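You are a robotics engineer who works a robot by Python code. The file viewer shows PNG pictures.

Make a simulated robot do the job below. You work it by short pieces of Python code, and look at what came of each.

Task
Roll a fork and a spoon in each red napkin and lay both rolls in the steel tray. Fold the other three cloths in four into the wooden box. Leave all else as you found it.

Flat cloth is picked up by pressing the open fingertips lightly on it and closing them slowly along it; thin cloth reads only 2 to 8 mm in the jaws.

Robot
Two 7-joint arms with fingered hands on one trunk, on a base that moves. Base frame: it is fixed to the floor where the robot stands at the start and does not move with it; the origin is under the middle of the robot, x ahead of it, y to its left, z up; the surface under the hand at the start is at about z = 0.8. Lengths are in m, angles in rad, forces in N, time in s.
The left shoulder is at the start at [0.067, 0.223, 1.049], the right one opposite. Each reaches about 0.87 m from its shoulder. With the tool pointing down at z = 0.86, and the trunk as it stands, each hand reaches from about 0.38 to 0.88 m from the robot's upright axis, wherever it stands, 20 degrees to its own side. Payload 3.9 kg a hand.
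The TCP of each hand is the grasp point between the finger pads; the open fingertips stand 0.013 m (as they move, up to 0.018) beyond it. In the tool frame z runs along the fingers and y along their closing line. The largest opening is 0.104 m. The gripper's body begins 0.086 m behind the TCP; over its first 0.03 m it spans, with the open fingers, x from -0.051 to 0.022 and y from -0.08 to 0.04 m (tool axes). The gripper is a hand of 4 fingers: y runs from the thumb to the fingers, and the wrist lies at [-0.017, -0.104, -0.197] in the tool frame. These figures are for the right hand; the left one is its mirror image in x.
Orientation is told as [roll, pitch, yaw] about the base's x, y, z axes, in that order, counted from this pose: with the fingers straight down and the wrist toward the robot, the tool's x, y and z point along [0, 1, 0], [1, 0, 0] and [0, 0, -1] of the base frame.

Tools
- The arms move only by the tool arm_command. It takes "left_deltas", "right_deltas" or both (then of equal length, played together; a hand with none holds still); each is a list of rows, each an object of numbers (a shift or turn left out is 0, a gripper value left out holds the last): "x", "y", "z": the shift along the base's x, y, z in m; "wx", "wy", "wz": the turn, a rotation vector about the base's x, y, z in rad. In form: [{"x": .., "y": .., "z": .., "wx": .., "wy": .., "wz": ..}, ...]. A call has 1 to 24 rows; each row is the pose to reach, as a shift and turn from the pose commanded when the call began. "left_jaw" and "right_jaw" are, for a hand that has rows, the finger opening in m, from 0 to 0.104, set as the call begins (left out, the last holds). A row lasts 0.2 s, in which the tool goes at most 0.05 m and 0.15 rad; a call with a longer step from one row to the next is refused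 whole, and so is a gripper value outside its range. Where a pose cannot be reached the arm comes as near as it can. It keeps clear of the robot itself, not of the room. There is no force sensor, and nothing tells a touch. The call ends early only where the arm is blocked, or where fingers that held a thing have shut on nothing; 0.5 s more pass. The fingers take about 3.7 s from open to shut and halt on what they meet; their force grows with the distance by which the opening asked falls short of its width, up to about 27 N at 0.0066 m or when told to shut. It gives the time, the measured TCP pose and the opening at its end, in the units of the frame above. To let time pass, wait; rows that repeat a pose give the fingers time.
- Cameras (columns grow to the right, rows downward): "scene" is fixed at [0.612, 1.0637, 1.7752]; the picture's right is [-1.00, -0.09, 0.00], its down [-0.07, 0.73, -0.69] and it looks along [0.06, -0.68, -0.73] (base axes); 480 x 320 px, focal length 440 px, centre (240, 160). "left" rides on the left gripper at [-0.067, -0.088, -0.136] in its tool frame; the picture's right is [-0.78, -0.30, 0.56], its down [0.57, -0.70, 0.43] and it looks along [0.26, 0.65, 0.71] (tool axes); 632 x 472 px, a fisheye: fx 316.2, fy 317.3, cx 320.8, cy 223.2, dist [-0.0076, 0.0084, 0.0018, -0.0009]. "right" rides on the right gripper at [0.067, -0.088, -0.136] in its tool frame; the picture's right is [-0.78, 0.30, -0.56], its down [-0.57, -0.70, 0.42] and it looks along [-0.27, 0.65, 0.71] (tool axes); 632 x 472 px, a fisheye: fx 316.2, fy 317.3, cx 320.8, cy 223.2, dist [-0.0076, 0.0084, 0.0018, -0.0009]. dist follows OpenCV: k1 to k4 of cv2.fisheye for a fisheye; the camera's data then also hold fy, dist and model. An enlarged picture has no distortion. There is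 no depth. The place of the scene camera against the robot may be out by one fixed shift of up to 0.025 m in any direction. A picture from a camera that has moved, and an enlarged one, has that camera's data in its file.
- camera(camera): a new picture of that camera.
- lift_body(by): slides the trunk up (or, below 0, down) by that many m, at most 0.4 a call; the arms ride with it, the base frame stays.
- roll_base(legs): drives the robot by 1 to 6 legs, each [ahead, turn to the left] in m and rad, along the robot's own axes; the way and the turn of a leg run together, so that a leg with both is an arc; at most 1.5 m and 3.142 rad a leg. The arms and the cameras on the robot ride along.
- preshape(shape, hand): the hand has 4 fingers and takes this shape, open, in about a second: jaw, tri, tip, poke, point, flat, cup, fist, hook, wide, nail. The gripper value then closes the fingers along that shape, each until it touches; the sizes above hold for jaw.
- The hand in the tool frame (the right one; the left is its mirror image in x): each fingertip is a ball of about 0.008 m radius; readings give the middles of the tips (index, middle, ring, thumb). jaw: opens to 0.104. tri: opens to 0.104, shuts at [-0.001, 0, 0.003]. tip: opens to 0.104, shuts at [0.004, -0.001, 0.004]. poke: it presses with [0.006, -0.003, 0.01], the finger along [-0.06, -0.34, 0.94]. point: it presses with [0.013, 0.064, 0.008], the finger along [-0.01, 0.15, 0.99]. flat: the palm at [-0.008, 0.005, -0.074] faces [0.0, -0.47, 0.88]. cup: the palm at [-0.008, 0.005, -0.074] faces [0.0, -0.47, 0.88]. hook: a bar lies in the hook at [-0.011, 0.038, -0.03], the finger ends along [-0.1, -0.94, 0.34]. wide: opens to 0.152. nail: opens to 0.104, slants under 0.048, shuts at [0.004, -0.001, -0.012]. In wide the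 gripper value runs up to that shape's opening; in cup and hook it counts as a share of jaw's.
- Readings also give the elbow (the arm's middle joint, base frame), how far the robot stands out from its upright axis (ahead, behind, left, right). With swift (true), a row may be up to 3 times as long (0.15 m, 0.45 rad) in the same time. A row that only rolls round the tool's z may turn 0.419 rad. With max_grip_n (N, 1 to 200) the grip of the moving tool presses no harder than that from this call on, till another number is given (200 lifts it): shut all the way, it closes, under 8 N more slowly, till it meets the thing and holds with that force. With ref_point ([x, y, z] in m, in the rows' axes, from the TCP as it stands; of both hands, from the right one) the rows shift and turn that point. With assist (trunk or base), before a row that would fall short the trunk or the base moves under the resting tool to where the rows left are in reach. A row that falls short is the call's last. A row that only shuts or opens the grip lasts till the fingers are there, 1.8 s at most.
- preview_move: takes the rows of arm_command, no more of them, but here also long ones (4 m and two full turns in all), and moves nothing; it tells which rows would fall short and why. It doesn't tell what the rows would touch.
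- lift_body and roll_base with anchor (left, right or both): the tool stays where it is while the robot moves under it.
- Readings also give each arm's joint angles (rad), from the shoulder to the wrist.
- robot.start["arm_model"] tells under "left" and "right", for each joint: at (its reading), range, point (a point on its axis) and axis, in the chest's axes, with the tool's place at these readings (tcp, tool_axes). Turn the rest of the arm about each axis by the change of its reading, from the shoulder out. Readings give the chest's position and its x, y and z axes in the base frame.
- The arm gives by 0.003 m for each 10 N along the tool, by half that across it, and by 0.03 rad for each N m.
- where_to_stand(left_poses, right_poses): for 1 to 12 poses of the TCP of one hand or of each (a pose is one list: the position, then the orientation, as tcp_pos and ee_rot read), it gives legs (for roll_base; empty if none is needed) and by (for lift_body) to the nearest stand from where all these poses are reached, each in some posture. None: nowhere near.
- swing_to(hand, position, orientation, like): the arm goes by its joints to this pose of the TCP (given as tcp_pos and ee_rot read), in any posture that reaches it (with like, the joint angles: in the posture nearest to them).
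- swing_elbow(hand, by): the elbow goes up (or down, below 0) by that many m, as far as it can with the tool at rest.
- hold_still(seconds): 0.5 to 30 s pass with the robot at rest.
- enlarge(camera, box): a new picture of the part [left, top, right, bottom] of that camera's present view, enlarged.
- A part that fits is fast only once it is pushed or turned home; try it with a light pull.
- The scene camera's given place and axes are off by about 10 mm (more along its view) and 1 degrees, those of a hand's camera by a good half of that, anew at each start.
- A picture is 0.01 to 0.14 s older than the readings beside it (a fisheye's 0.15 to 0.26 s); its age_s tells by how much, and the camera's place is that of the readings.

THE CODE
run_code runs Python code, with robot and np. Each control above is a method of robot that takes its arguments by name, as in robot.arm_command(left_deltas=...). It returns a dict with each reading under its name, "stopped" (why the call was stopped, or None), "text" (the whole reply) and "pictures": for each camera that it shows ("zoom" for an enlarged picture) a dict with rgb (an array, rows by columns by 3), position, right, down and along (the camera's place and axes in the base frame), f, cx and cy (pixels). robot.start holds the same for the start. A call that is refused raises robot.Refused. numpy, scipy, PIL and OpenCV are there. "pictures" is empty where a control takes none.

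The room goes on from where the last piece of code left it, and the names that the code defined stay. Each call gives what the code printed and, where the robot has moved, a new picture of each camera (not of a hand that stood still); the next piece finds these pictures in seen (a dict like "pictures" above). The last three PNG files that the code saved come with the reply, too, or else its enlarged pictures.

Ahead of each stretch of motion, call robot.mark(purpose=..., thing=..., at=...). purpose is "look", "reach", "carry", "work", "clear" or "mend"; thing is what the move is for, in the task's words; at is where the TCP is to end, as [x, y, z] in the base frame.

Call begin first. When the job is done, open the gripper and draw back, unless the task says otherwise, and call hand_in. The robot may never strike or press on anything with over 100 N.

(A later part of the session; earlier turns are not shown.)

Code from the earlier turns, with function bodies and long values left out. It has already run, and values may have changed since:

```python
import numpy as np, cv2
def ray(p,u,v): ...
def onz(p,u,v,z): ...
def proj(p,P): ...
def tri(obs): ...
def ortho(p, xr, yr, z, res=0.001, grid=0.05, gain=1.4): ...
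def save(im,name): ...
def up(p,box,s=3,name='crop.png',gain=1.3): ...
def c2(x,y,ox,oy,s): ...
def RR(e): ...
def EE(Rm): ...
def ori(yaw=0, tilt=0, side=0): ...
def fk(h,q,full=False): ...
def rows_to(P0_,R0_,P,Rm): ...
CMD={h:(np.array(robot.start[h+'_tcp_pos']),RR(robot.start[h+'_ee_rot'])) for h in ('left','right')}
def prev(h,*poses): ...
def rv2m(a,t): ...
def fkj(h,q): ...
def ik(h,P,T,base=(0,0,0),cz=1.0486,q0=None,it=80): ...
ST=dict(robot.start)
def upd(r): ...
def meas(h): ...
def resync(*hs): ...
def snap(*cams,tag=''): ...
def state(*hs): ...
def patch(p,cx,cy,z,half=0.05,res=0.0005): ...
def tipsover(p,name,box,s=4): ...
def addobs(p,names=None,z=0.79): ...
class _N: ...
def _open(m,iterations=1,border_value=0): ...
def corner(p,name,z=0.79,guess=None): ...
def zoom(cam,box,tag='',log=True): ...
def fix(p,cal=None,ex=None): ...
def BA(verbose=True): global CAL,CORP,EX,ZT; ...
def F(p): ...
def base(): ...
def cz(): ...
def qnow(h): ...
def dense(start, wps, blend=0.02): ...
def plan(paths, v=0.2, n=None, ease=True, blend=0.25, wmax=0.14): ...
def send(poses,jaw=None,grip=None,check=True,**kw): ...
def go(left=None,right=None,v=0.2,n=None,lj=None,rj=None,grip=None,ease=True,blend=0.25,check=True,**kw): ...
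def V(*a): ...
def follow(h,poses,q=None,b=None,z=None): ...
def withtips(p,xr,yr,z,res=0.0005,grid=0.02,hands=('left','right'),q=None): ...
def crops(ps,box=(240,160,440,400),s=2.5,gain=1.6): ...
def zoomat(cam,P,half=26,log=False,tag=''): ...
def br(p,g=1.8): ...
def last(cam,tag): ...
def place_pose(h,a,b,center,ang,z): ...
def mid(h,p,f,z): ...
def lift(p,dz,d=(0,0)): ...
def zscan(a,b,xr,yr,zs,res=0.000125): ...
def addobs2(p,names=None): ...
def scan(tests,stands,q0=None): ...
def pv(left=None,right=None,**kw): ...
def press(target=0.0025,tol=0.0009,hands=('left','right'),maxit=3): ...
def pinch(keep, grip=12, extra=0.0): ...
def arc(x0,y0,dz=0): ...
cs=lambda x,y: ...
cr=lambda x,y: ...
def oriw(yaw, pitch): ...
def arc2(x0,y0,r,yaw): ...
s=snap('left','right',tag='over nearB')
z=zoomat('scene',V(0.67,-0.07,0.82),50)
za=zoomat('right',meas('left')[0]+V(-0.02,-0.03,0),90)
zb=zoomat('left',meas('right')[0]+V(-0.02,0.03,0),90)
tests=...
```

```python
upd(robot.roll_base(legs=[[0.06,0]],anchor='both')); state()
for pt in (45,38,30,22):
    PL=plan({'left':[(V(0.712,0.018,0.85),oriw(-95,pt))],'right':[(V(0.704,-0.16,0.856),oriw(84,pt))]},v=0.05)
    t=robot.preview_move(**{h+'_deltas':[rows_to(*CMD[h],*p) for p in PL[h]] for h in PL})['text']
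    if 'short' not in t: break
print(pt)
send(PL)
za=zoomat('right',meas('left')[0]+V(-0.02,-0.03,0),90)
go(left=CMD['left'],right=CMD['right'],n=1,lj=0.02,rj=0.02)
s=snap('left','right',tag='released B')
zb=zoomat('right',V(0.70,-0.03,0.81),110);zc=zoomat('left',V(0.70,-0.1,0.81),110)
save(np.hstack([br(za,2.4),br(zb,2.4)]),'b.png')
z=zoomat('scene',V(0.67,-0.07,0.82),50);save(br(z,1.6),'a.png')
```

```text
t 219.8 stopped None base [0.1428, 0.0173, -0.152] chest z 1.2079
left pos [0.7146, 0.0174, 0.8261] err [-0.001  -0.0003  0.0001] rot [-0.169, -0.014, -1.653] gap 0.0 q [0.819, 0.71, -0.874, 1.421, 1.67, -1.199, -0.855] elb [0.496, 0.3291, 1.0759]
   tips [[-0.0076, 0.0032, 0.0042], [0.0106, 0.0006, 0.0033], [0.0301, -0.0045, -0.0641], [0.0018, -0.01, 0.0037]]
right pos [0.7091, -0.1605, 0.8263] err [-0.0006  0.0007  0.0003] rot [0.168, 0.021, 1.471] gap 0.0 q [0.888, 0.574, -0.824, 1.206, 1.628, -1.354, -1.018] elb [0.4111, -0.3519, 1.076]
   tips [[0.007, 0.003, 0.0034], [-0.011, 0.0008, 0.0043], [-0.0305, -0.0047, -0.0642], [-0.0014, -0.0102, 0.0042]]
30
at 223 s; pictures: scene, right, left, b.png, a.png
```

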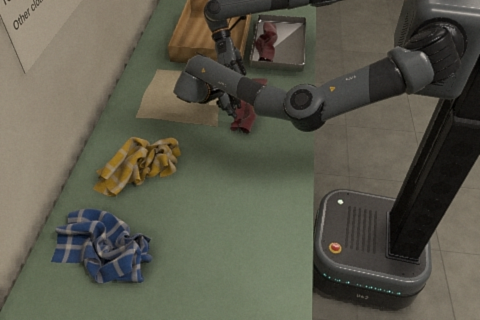

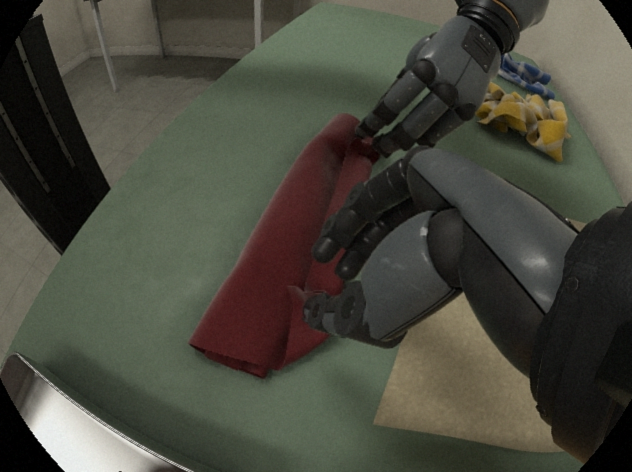

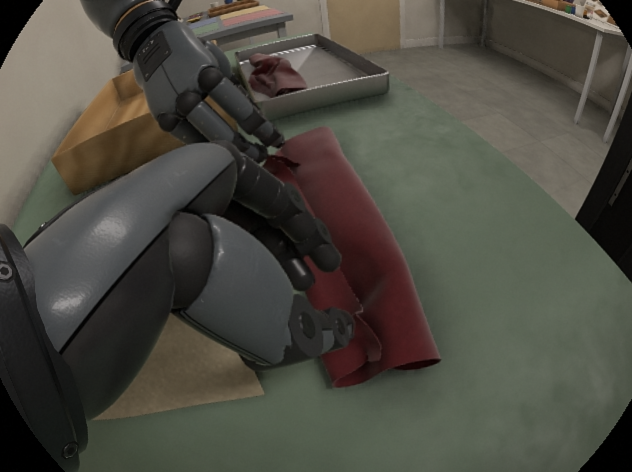

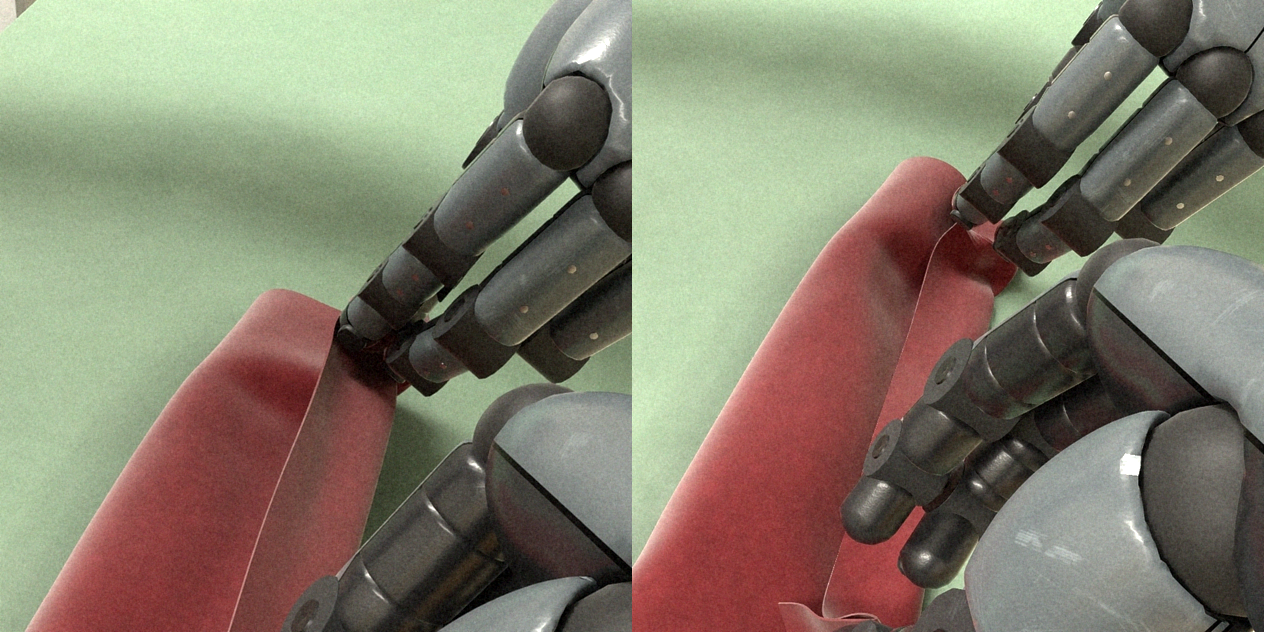

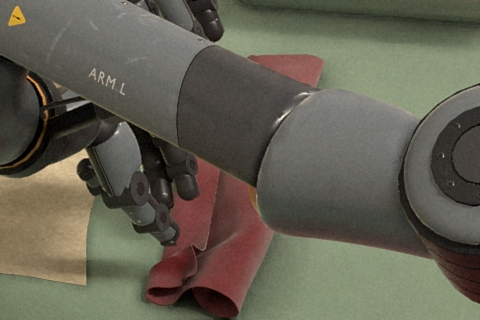

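```python
robot.mark(purpose='mend',thing='first roll: take it by both ends to rehang its tail',at=[0.632,-0.325,0.815])
go(left=(V(0.68,0.02,0.90),ori(-45)),right=(V(0.66,-0.2,0.91),ori(35)),v=0.15,lj=0.062,rj=0.062)
s=snap('left','right',tag='B wrapped')
imB=np.vstack([withtips(s['left'],(0.58,0.76),(-0.26,0.10),0.81,q=fix(s['left']),res=0.0005),withtips(s['right'],(0.58,0.76),(-0.26,0.10),0.81,q=fix(s['right']),res=0.0005)])
upd(robot.roll_base(legs=[[0.0,-0.40]])); resync(); state()
go(left=[(V(0.645,-0.30,0.895),ori(-15)),(V(0.634,-0.322,0.875),ori(-3))],right=[(V(0.61,-0.55,0.895),ori(0)),(V(0.627,-0.572,0.875),ori(-2))],v=[0.15,0.08])
state()
s=snap('left','right',tag='pre fixA')
save(imB,'c.png')
save(np.vstack([withtips(s['left'],(0.54,0.72),(-0.64,-0.26),0.812,q=fix(s['left']),res=0.0004),withtips(s['right'],(0.54,0.72),(-0.64,-0.26),0.812,q=fix(s['right']),res=0.0004)]),'b.png')
```

```text
t 227.3 stopped None base [0.1457, 0.0198, -0.556] chest z 1.2079
left pos [0.6376, -0.1896, 0.9005] err [0. 0. 0.] rot [0.002, 0.0, -1.183] gap 0.0636 q [0.632, 0.998, -0.944, 2.145, 0.719, -1.025, 0.62] elb [0.575, 0.2632, 1.088]
   tips [[-0.0097, 0.0393, 0.0036], [0.0103, 0.0379, 0.0035], [0.03, -0.0071, -0.054], [-0.0001, -0.0402, 0.0036]]
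right pos [0.5343, -0.3833, 0.9105] err [0. 0. 0.] rot [-0.007, 0.005, 0.217] gap 0.0586 q [0.555, 1.07, -0.766, 2.105, 0.984, -0.99, 0.255] elb [0.0898, -0.4811, 1.097]
   tips [[0.01, 0.0376, 0.0045], [-0.0109, 0.0387, 0.0035], [-0.0293, -0.0072, -0.0537], [0.0, -0.0389, 0.0043]]
t 229.7 stopped None base [0.1456, 0.0198, -0.556] chest z 1.2087
left pos [0.6337, -0.3218, 0.875] err [-0.0003  0.0002  0.    ] rot [0.0, 0.002, -0.058] gap 0.0636 q [0.853, 0.229, -1.068, 1.475, 0.209, -1.712, 1.651] elb [0.5299, 0.0481, 1.032]
   tips [[-0.0097, 0.0393, 0.0036], [0.0103, 0.0379, 0.0035], [0.03, -0.0071, -0.054], [-0.0001, -0.0402, 0.0036]]
right pos [0.6271, -0.5718, 0.8753] err [0.0001 0.0002 0.0003] rot [0.0, 0.005, -0.035] gap 0.0586 q [0.836, 0.808, -0.782, 1.26, 1.173, -0.901, -0.072] elb [0.192, -0.4661, 1.098]
   tips [[0.01, 0.0376, 0.0045], [-0.0109, 0.0387, 0.0035], [-0.0293, -0.0072, -0.0537], [0.0, -0.0389, 0.0043]]
at 230 s; pictures: scene, right, left, c.png, b.png
```

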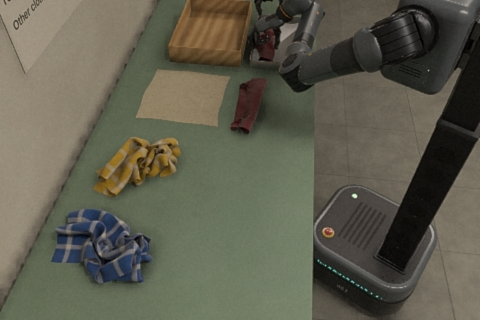

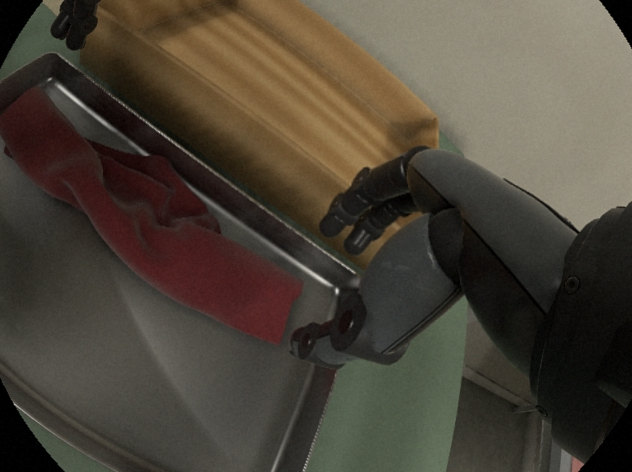

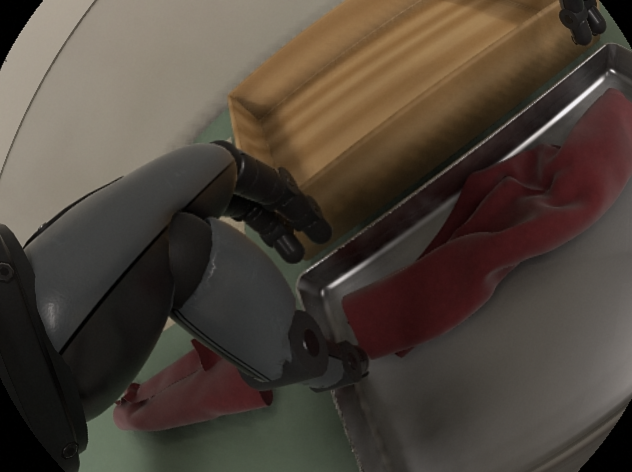

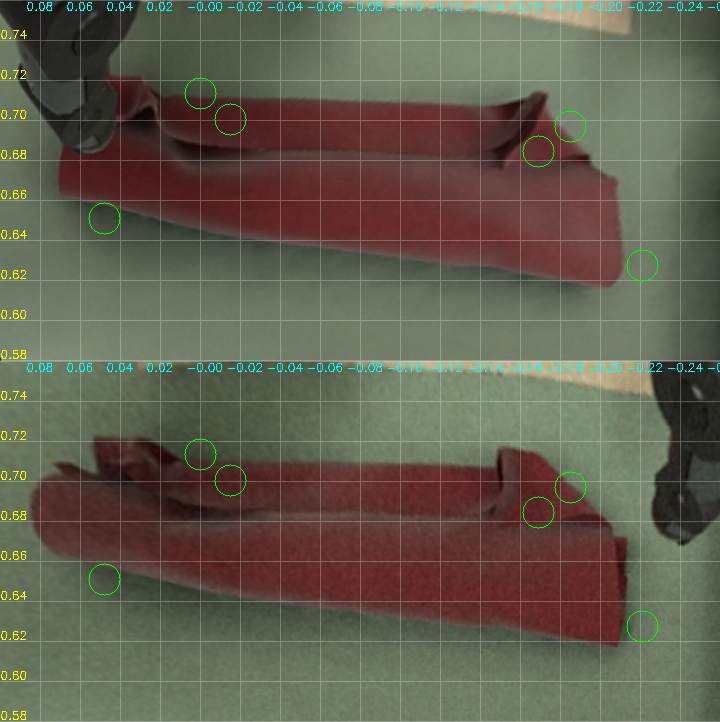

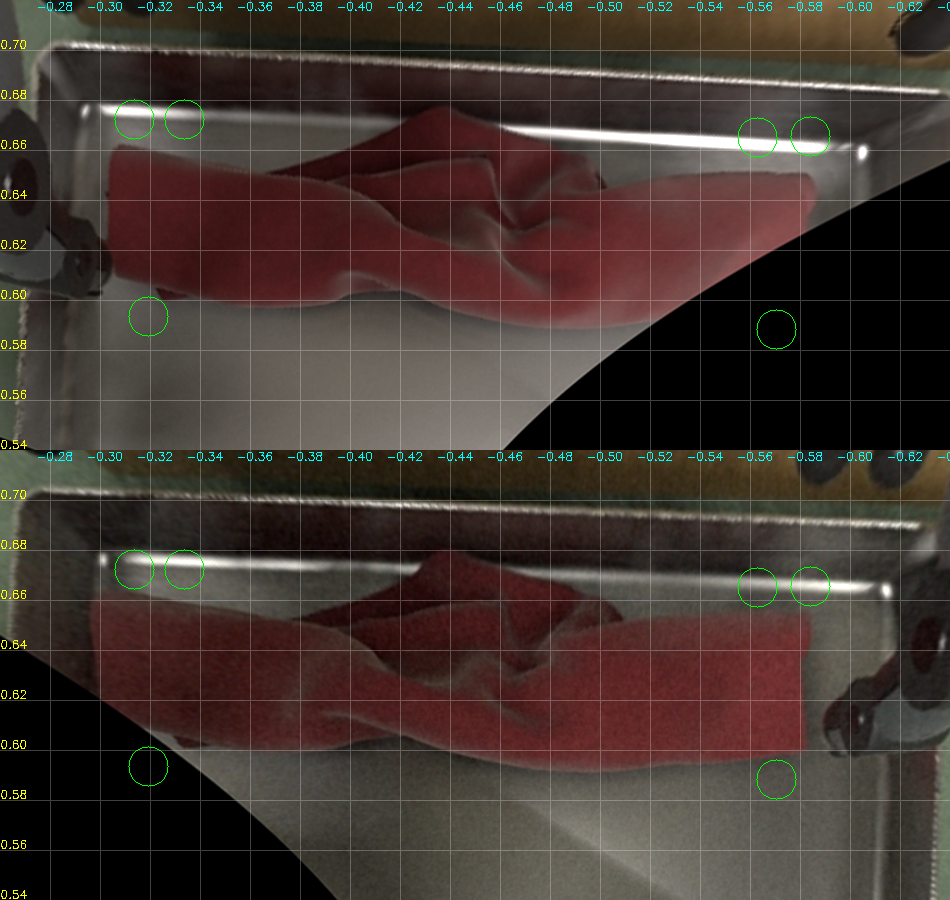

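```python
go(left=(V(0.631,-0.321,0.813),ori(-3)),right=(V(0.624,-0.566,0.8145),ori(-2)),v=0.06,lj=0.055,rj=0.055)
state()
go(left=CMD['left'],right=CMD['right'],n=1,lj=0,rj=0,grip=8)
if max(ST['left_finger_gap'],ST['right_finger_gap'])>0.006: go(left=CMD['left'],right=CMD['right'],n=1,lj=0,rj=0,grip=8)
state()
s=snap('left','right',tag='grip fixA')
za=zoomat('right',meas('left')[0]+V(0,-0.03,0),70);zb=zoomat('left',meas('right')[0]+V(0,0.03,0),70)
save(np.hstack([br(za,2.4),br(zb)]),'b.png')
```

```text
t 231.5 stopped None base [0.1456, 0.0198, -0.558] chest z 1.2071
left pos [0.6278, -0.3201, 0.815] err [-0.0032  0.0009  0.002 ] rot [-0.002, -0.007, -0.053] gap 0.055 q [0.812, 0.202, -1.152, 1.356, 0.173, -1.59, 1.719] elb [0.518, 0.0491, 1.0179]
   tips [[-0.0099, 0.0348, 0.0039], [0.0114, 0.0333, 0.0031], [0.03, -0.0071, -0.054], [0.0, -0.0363, 0.0026]]
right pos [0.626, -0.5674, 0.831] err [ 0.002  -0.0014  0.0165] rot [-0.018, -0.049, -0.042] gap 0.054 q [0.773, 0.756, -0.794, 1.213, 1.115, -0.77, -0.091] elb [0.189, -0.455, 1.075]
   tips [[0.0101, 0.0349, 0.0038], [-0.0116, 0.0348, 0.0026], [-0.0293, -0.0072, -0.0537], [0.0009, -0.0363, 0.0024]]
t 235.6 stopped None base [0.1457, 0.0198, -0.556] chest z 1.2072
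left pos [0.6292, -0.3191, 0.8156] err [-0.0018  0.0019  0.0026] rot [-0.002, -0.002, -0.051] gap 0.0 q [0.812, 0.204, -1.147, 1.361, 0.178, -1.592, 1.717] elb [0.5188, 0.0499, 1.0179]
   tips [[-0.0066, 0.0025, 0.0036], [0.0108, 0.0003, 0.0042], [0.0297, -0.0044, -0.0644], [0.0014, -0.0097, 0.0042]]
right pos [0.6278, -0.5678, 0.8313] err [ 0.0038 -0.0018  0.0168] rot [-0.017, -0.05, -0.039] gap 0.0054 q [0.771, 0.757, -0.792, 1.211, 1.117, -0.768, -0.094] elb [0.1902, -0.4549, 1.0749]
   tips [[0.0072, 0.0039, 0.0057], [-0.0108, 0.0319, 0.0019], [-0.0302, -0.0073, -0.0602], [-0.001, -0.0034, 0.0033]]
at 236 s; pictures: scene, right, left, b.png
```

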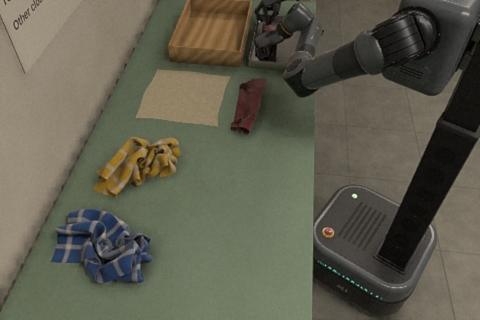

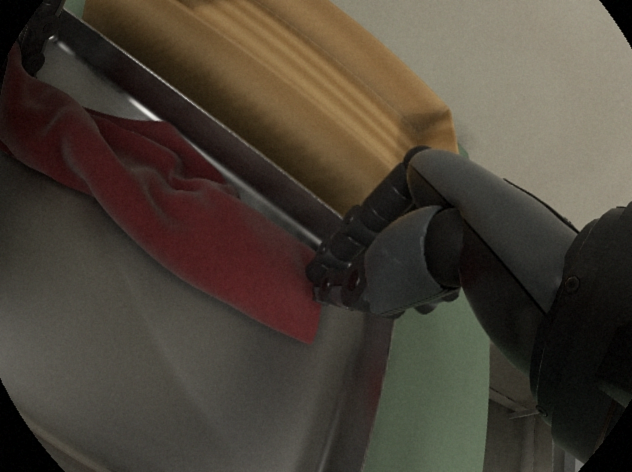

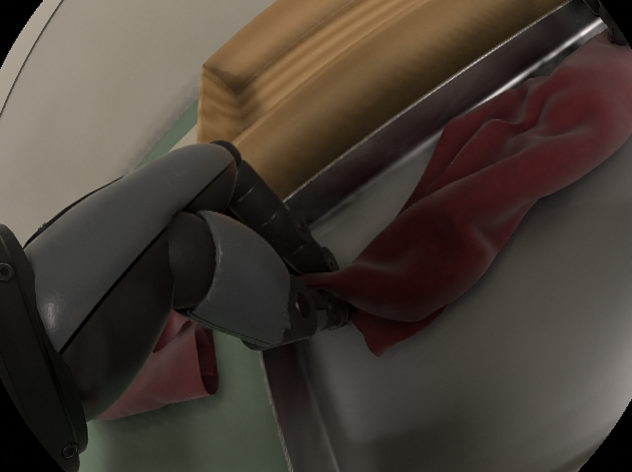

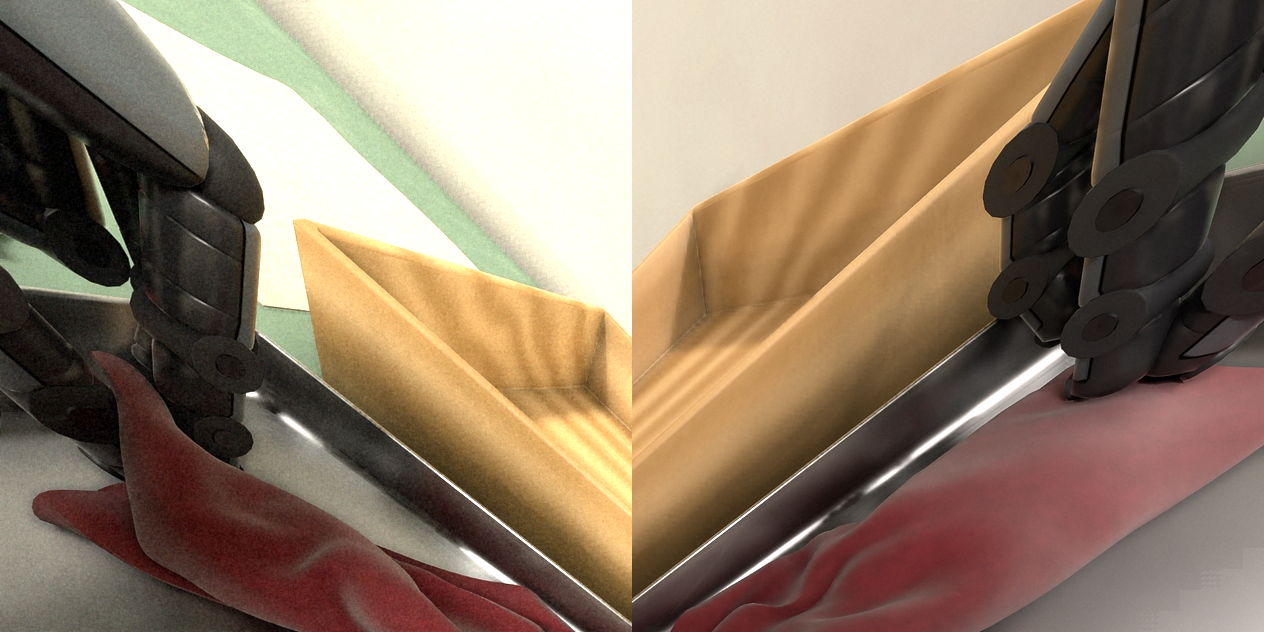

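```python
go(right=[(V(0.622,-0.566,0.836),ori(-2)),(V(0.616,-0.565,0.842),ori(-2,8))],n=8,ease=False,rj=0.05)
state('right')
s=snap('left','right',tag='re fixA')
save(np.vstack([withtips(s['right'],(0.56,0.72),(-0.65,-0.45),0.827,q=fix(s['right']),res=0.0004),withtips(s['right'],(0.56,0.72),(-0.65,-0.45),0.808,q=fix(s['right']),res=0.0004)]),'b.png')
zb=zoomat('left',meas('right')[0]+V(0,0.03,-0.01),70);save(br(zb),'a.png')
```

```text
t 240.7 stopped None base [0.1457, 0.0198, -0.556] chest z 1.207
right pos [0.6152, -0.5645, 0.8427] err [-0.0008  0.0005  0.0007] rot [0.0, -0.138, -0.037] gap 0.0498 q [0.682, 0.85, -0.759, 1.368, 1.124, -0.689, -0.059] elb [0.155, -0.4648, 1.0732]
   tips [[0.0094, 0.0327, 0.004], [-0.0112, 0.0328, 0.0039], [-0.0301, -0.007, -0.0536], [0.0003, -0.0335, 0.003]]
at 241 s; pictures: scene, right, b.png, a.png
```

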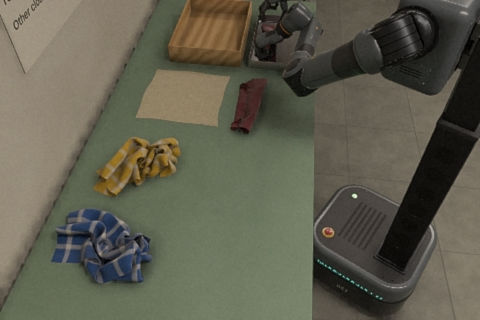

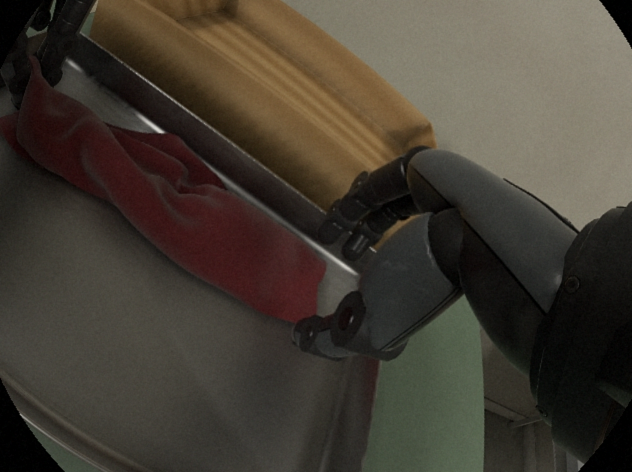

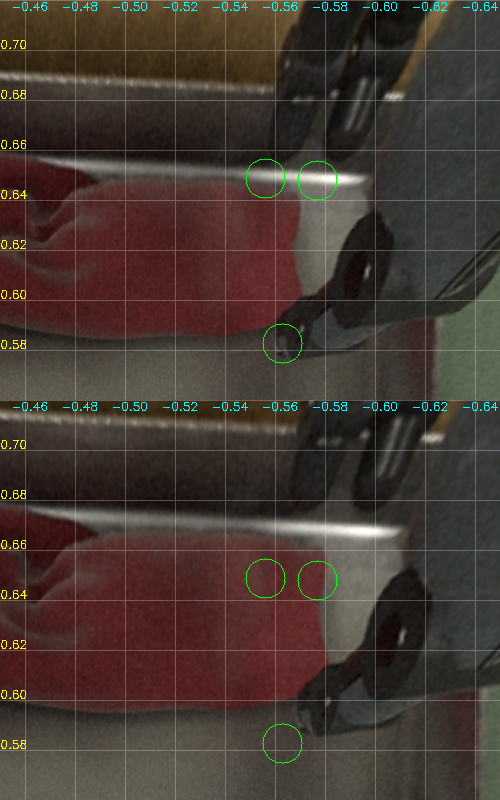

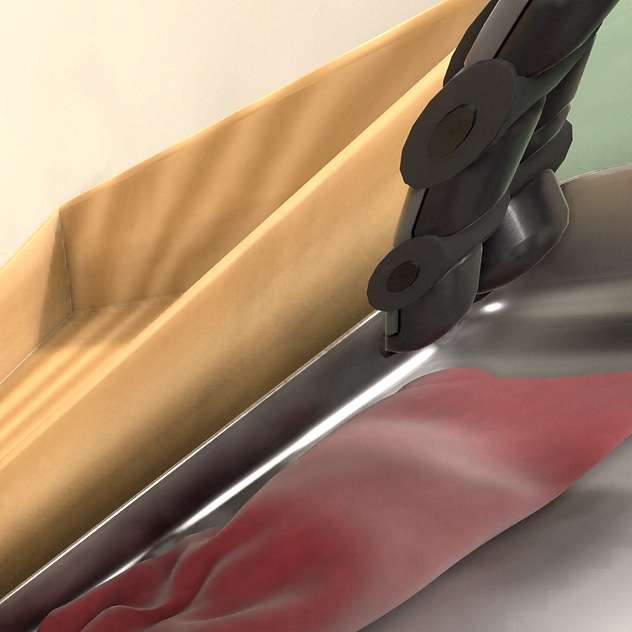

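```python
pL,pR=fix(last('left','pre fixA')),fix(last('right','pre fixA'))
print(tri([(pL,299,276),(pR,52,54)]),tri([(pL,607,44),(pR,362,277)]))
print('floor corners',tri([(pL,323,292),(pR,53,80)]),tri([(pL,613,74),(pR,336,289)]))
for z in (0.825,0.83,0.835,0.84):
    print(z,onz(pL,450,166,z),onz(pR,200,150,z),onz(fix(s['right']),250,162,z))
zz=zoomat('left',V(0.66,-0.585,0.815),28);save(br(zz,2.2),'a.png')
```

```text
(array([ 0.6908, -0.2876,  0.8253]), [0.001, 0.001]) (array([ 0.6799, -0.6286,  0.8209]), [0.003, 0.003])
floor corners (array([ 0.6906, -0.2856,  0.7911]), [0.0013, 0.0013]) (array([ 0.6677, -0.6184,  0.7999]), [0.0042, 0.0042])
0.825 [ 0.6854 -0.4268  0.825 ] [ 0.696  -0.4602  0.825 ] [ 0.6853 -0.4917  0.825 ]
0.83 [ 0.6817 -0.4255  0.83  ] [ 0.6919 -0.4612  0.83  ] [ 0.6791 -0.4917  0.83  ]
0.835 [ 0.678  -0.4241  0.835 ] [ 0.6877 -0.4623  0.835 ] [ 0.6729 -0.4917  0.835 ]
0.84 [ 0.6743 -0.4228  0.84  ] [ 0.6835 -0.4633  0.84  ] [ 0.6667 -0.4918  0.84  ]
at 244 s; pictures: a.png
```

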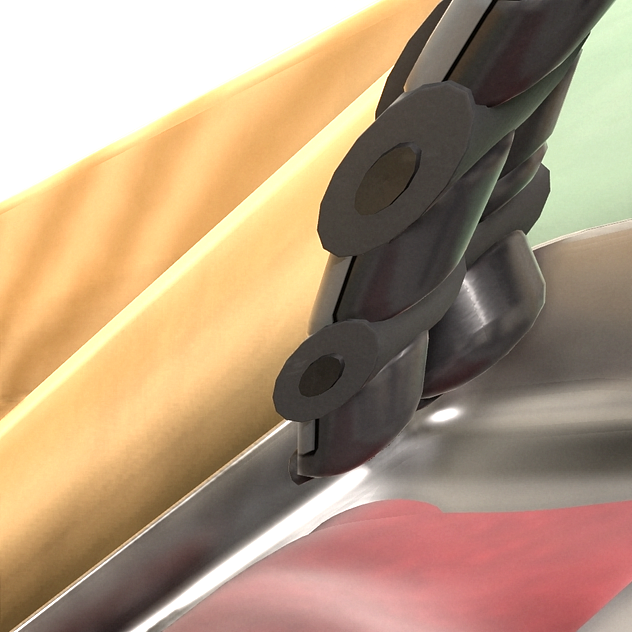

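```python
def down(targets,step=0.008,lim=0.004,v=0.04):
    # guarded vertical approach; targets {hand:(P,R)}
    act=dict(targets)
    while act:
        mv={}
        for h,(P,Rm) in act.items():
            z=max(P[2],CMD[h][0][2]-step);mv[h]=(V(P[0],P[1],z),Rm)
        go(v=v,ease=False,**mv)
        for h in list(act):
            e=meas(h)[0][2]-CMD[h][0][2]
            if e>lim: print(h,'contact at',meas(h)[0],'err',round(e,4));del act[h]
            elif abs(CMD[h][0][2]-act[h][0][2])<1e-6: del act[h]
go(right=(V(0.613,-0.559,0.826),ori(-2,2)),v=0.04)
down({'right':(V(0.613,-0.559,0.8125),ori(-2,0))},step=0.007)
state('right')
```

```text
right contact at [ 0.6132 -0.5585  0.8167] err 0.0042
t 248.8 stopped None base [0.1457, 0.0198, -0.556] chest z 1.2072
right pos [0.6132, -0.5585, 0.8167] err [0.0002 0.0005 0.0042] rot [-0.002, -0.007, -0.037] gap 0.0496 q [0.747, 0.784, -0.819, 1.26, 1.121, -0.787, -0.061] elb [0.1801, -0.4581, 1.0728]
   tips [[0.0101, 0.032, 0.004], [-0.0112, 0.0328, 0.0039], [-0.0301, -0.007, -0.0536], [0.0003, -0.0335, 0.003]]
at 249 s; pictures: scene, right
```

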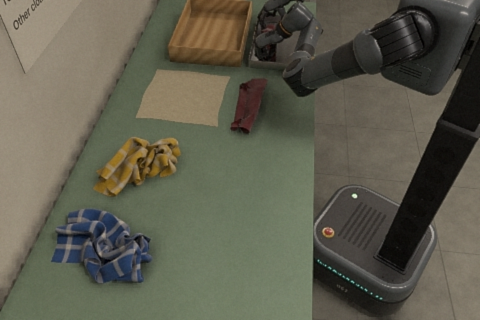

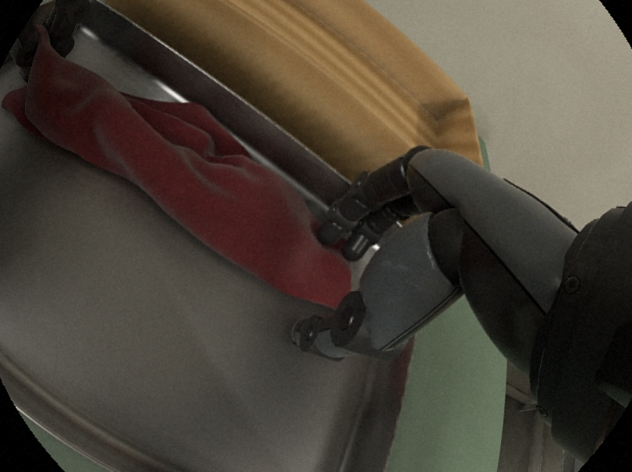

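```python
go(right=(V(0.615,-0.559,0.8145),ori(-2,0)),n=1)
go(right=CMD['right'],n=1,rj=0,grip=10)
if ST['right_finger_gap']>0.004: go(right=CMD['right'],n=1,rj=0,grip=10)
state()
zb=zoomat('left',meas('right')[0]+V(0,0.03,0),70);save(br(zb),'a.png')
go(left=(V(0.622,-0.319,0.842),ori(-3)),right=(V(0.608,-0.562,0.843),ori(-2)),v=0.03)
state()
s=snap('left','right',tag='lift fixA')
```

```text
t 252.8 stopped None base [0.1456, 0.0198, -0.556] chest z 1.2071
left pos [0.6304, -0.3208, 0.8153] err [-0.0006  0.0002  0.0023] rot [-0.002, 0.0, -0.05] gap 0.0 q [0.813, 0.204, -1.145, 1.363, 0.178, -1.593, 1.716] elb [0.5192, 0.049, 1.018]
   tips [[-0.0066, 0.0025, 0.0036], [0.0108, 0.0003, 0.0042], [0.0297, -0.0044, -0.0644], [0.0013, -0.0107, 0.0039]]
right pos [0.6154, -0.5578, 0.8175] err [0.0004 0.0012 0.003 ] rot [-0.002, -0.003, -0.035] gap 0.0 q [0.756, 0.778, -0.82, 1.253, 1.121, -0.792, -0.061] elb [0.1829, -0.457, 1.0741]
   tips [[0.0068, 0.0051, 0.0046], [-0.0108, 0.0039, 0.0058], [-0.0304, -0.0069, -0.0599], [0.0, -0.0122, 0.0041]]
t 255.1 stopped None base [0.1457, 0.0198, -0.556] chest z 1.2068
left pos [0.6218, -0.3193, 0.8424] err [-0.0002 -0.0003  0.0004] rot [0.0, 0.0, -0.05] gap 0.0 q [0.815, 0.215, -1.114, 1.449, 0.178, -1.676, 1.698] elb [0.522, 0.051, 1.0201]
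   tips [[-0.0078, 0.0039, 0.0051], [0.0104, 0.0018, 0.0043], [0.0303, -0.0054, -0.0627], [0.0008, -0.0096, 0.004]]
right pos [0.608, -0.5617, 0.8426] err [ 0.      0.0003 -0.0004] rot [0.0, -0.002, -0.035] gap 0.0 q [0.749, 0.836, -0.791, 1.337, 1.127, -0.841, -0.033] elb [0.1699, -0.4661, 1.0819]
   tips [[0.0068, 0.0051, 0.0046], [-0.0114, 0.0019, 0.0042], [-0.0307, -0.0037, -0.0639], [-0.0001, -0.0104, 0.0044]]
at 255 s; pictures: scene, right, left, a.png
```

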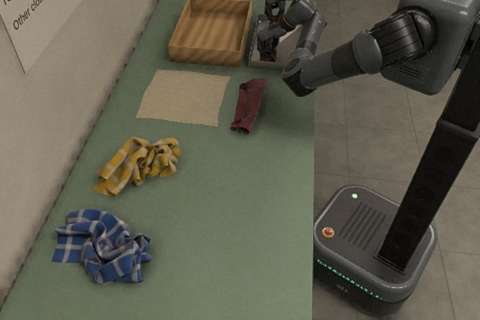

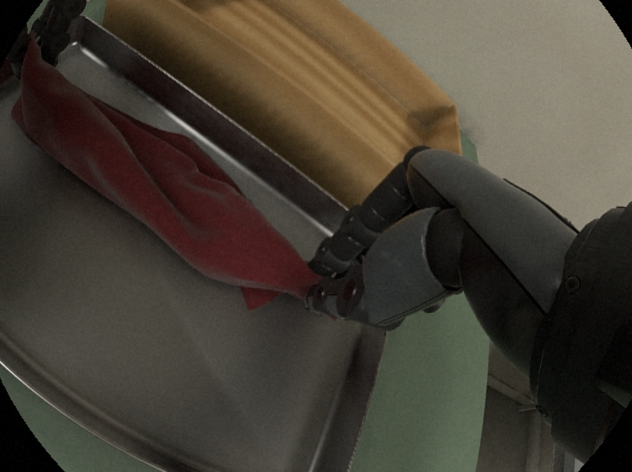

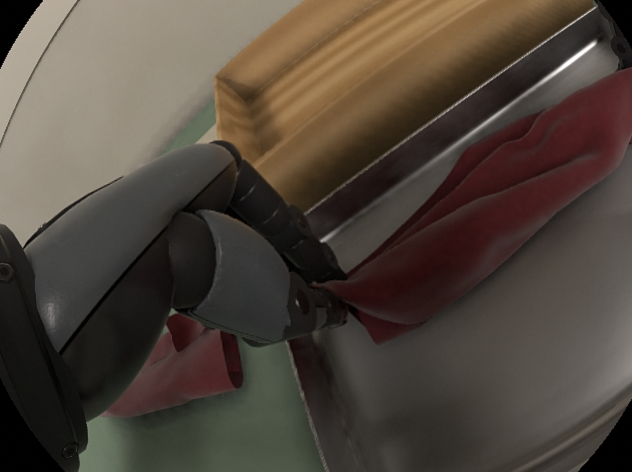

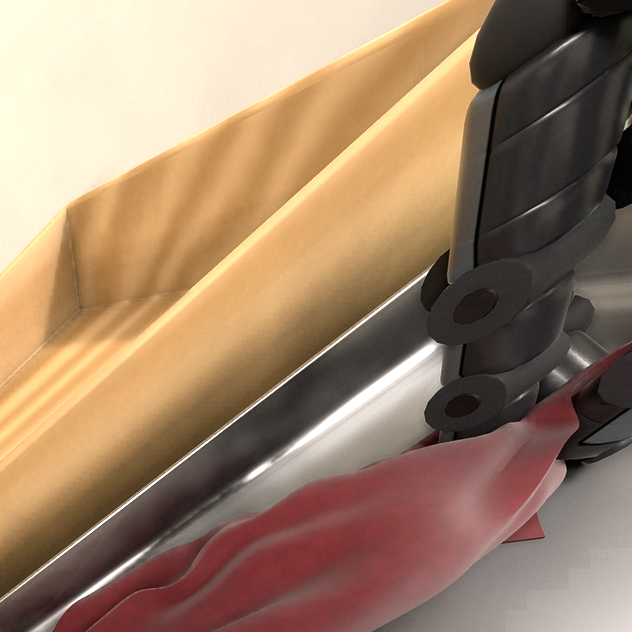

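```python
go(left=(V(0.585,-0.316,0.885),ori(-3,-20)),right=(V(0.574,-0.563,0.885),ori(-2,-20)),v=0.04)
state()
s=snap('left','right',tag='hang fixA')
za=zoomat('right',V(0.58,-0.43,0.86),150);zb=zoomat('left',V(0.58,-0.45,0.86),150)
save(np.hstack([br(za,2.6),br(zb,2.2)]),'b.png')
z=zoom('scene',[245,5,305,65],log=False);save(br(z,1.7),'a.png')
```

```text
t 258.8 stopped None base [0.1456, 0.0198, -0.556] chest z 1.2082
left pos [0.5849, -0.3162, 0.8849] err [-0.0001 -0.0002 -0.0001] rot [-0.002, 0.351, -0.054] gap 0.0 q [0.857, 0.22, -0.932, 1.536, 0.534, -1.806, 1.62] elb [0.5318, 0.0451, 1.0349]
   tips [[-0.0075, 0.003, 0.0043], [0.0104, 0.0018, 0.0043], [0.0301, -0.0062, -0.0605], [0.0008, -0.0096, 0.004]]
right pos [0.5742, -0.563, 0.8853] err [0.0002 0.     0.0003] rot [-0.002, 0.353, -0.039] gap 0.0 q [0.944, 0.824, -0.86, 1.246, 1.215, -1.262, -0.017] elb [0.208, -0.47, 1.1221]
   tips [[0.0068, 0.0051, 0.0046], [-0.0114, 0.0019, 0.0042], [-0.0307, -0.0037, -0.0639], [-0.0001, -0.0104, 0.0044]]
at 259 s; pictures: scene, right, left, b.png, a.png
```

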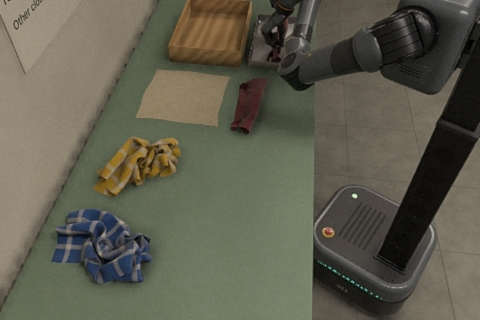

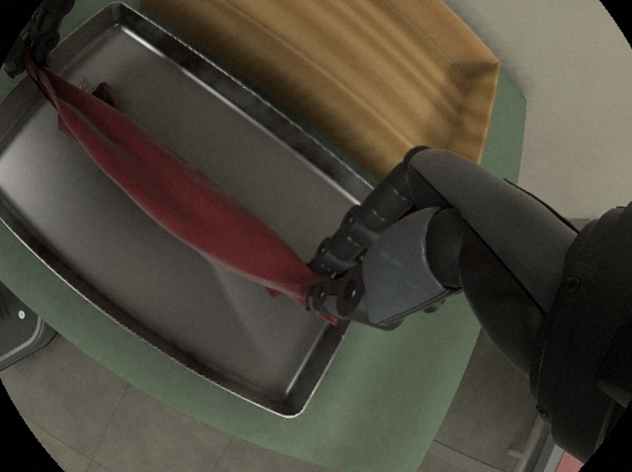

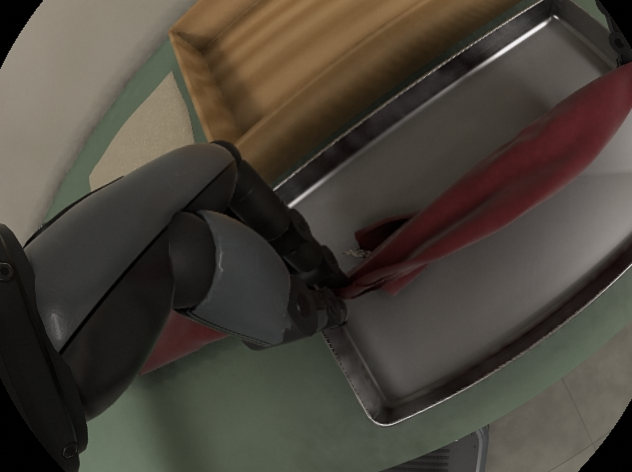

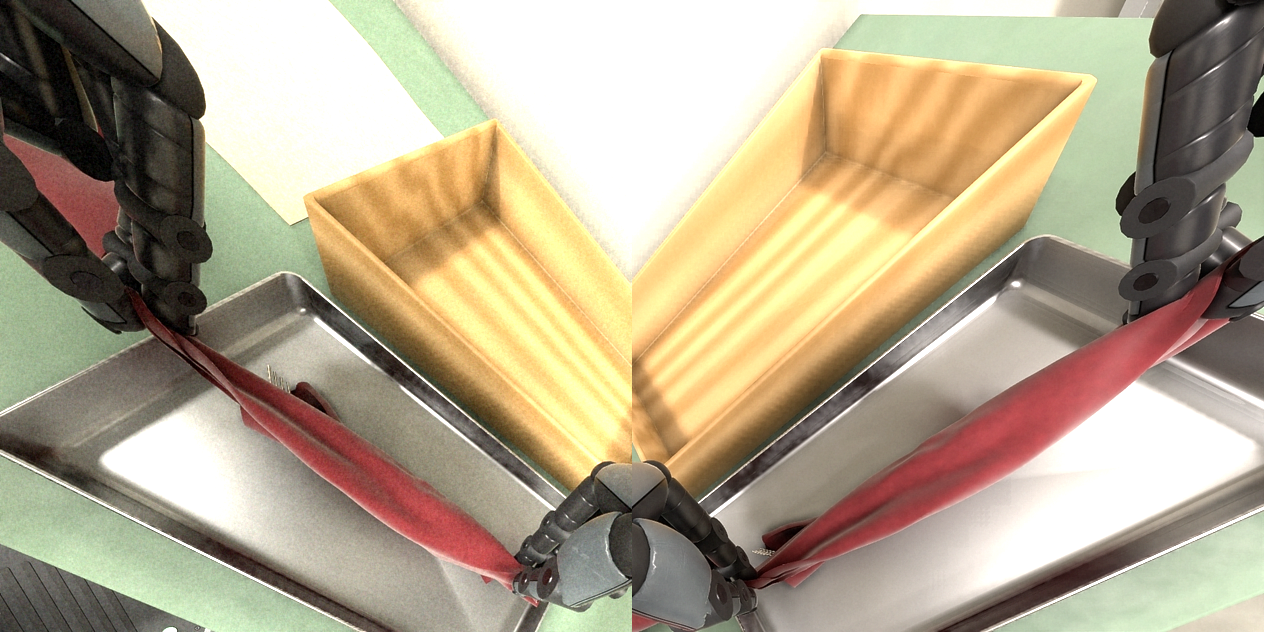

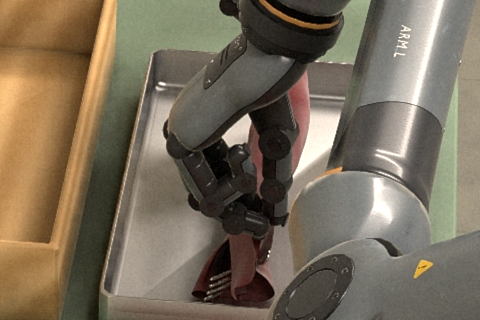

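```python
za=zoom('right',[20,50,180,210],log=False);zb=zoom('left',[325,180,465,320],log=False)
save(np.hstack([br(za,2.8),br(zb,2.6)]),'b.png')
z=zoom('scene',[262,42,292,64],log=False);save(br(z,2),'a.png')
zc=zoom('right',[200,200,360,360],log=False);zd=zoom('left',[472,40,632,200],log=False)
save(np.hstack([br(zc,2.8),br(zd,2.4)]),'c.png')
```

```text
at 259 s; pictures: b.png, a.png, c.png
```

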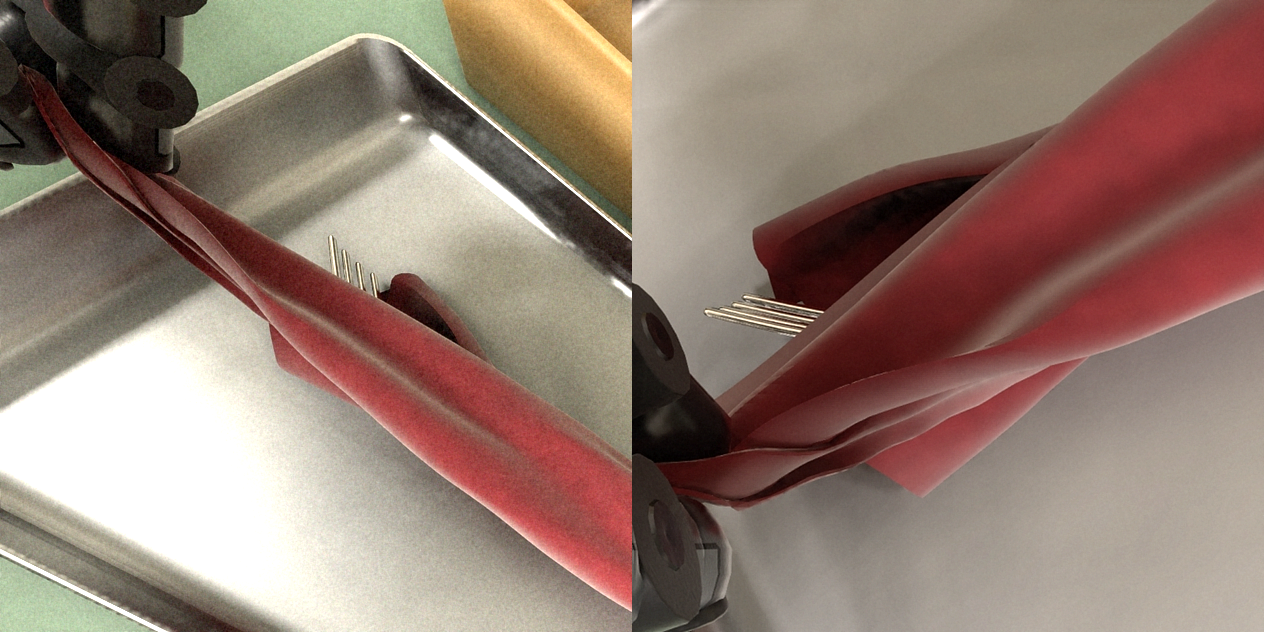

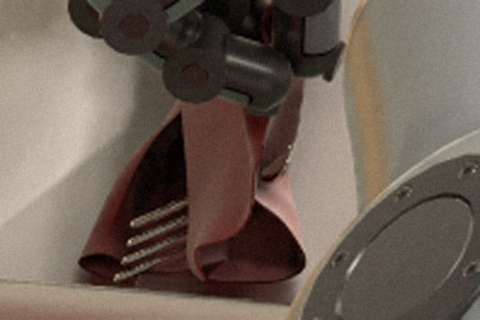

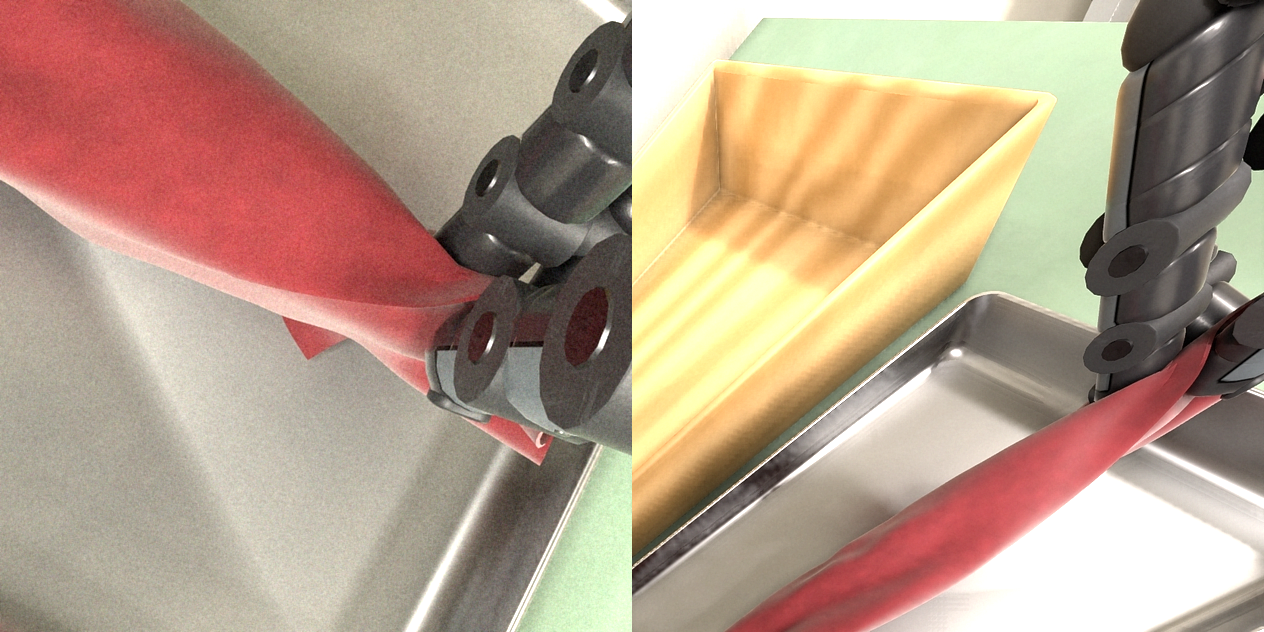

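```python
robot.mark(purpose='mend',thing='first roll: set it down with the outer layer over the cutlery',at=[0.635,-0.322,0.845])
go(left=[(V(0.612,-0.318,0.872),ori(-3,-15)),(V(0.636,-0.322,0.848),ori(-3,-10))],right=[(V(0.585,-0.562,0.85),ori(-2,-10)),(V(0.603,-0.56,0.826),ori(-2,0))],v=0.04)
state()
s=snap('left','right',tag='set fixA')
go(left=CMD['left'],right=CMD['right'],n=1,lj=0.02,rj=0.025)
go(left=[(V(0.636,-0.305,0.86),ori(-3,-8)),(V(0.61,-0.30,0.90),ori(-3,-5))],right=[(V(0.603,-0.572,0.845),ori(-2,0)),(V(0.61,-0.57,0.90),ori(-2,-5))],v=[0.06,0.1])
s=snap('left','right',tag='after fixA')
save(np.vstack([withtips(s['left'],(0.52,0.70),(-0.64,-0.26),0.812,q=fix(s['left']),res=0.0004),withtips(s['right'],(0.52,0.70),(-0.64,-0.26),0.812,q=fix(s['right']),res=0.0004)]),'b.png')
z=zoom('scene',[248,20,308,66],log=False);save(br(z,1.7),'a.png')
```

```text
t 261.3 stopped None base [0.1457, 0.0198, -0.556] chest z 1.2082
left pos [0.6356, -0.3223, 0.8484] err [-0.0004 -0.0003  0.0004] rot [0.002, 0.178, -0.054] gap 0.0 q [0.874, 0.236, -1.035, 1.393, 0.398, -1.642, 1.616] elb [0.5341, 0.046, 1.0379]
   tips [[-0.0075, 0.003, 0.0043], [0.0104, 0.0018, 0.0043], [0.0301, -0.0062, -0.0605], [0.0008, -0.0096, 0.004]]
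right pos [0.6029, -0.5596, 0.8259] err [-0.0001  0.0004 -0.0001] rot [-0.002, -0.001, -0.036] gap 0.0 q [0.717, 0.82, -0.789, 1.328, 1.107, -0.815, -0.042] elb [0.1671, -0.4621, 1.075]
   tips [[0.0068, 0.0051, 0.0046], [-0.0114, 0.0019, 0.0042], [-0.0307, -0.0037, -0.0639], [-0.0001, -0.0104, 0.0044]]
at 264 s; pictures: scene, right, left, b.png, a.png
```

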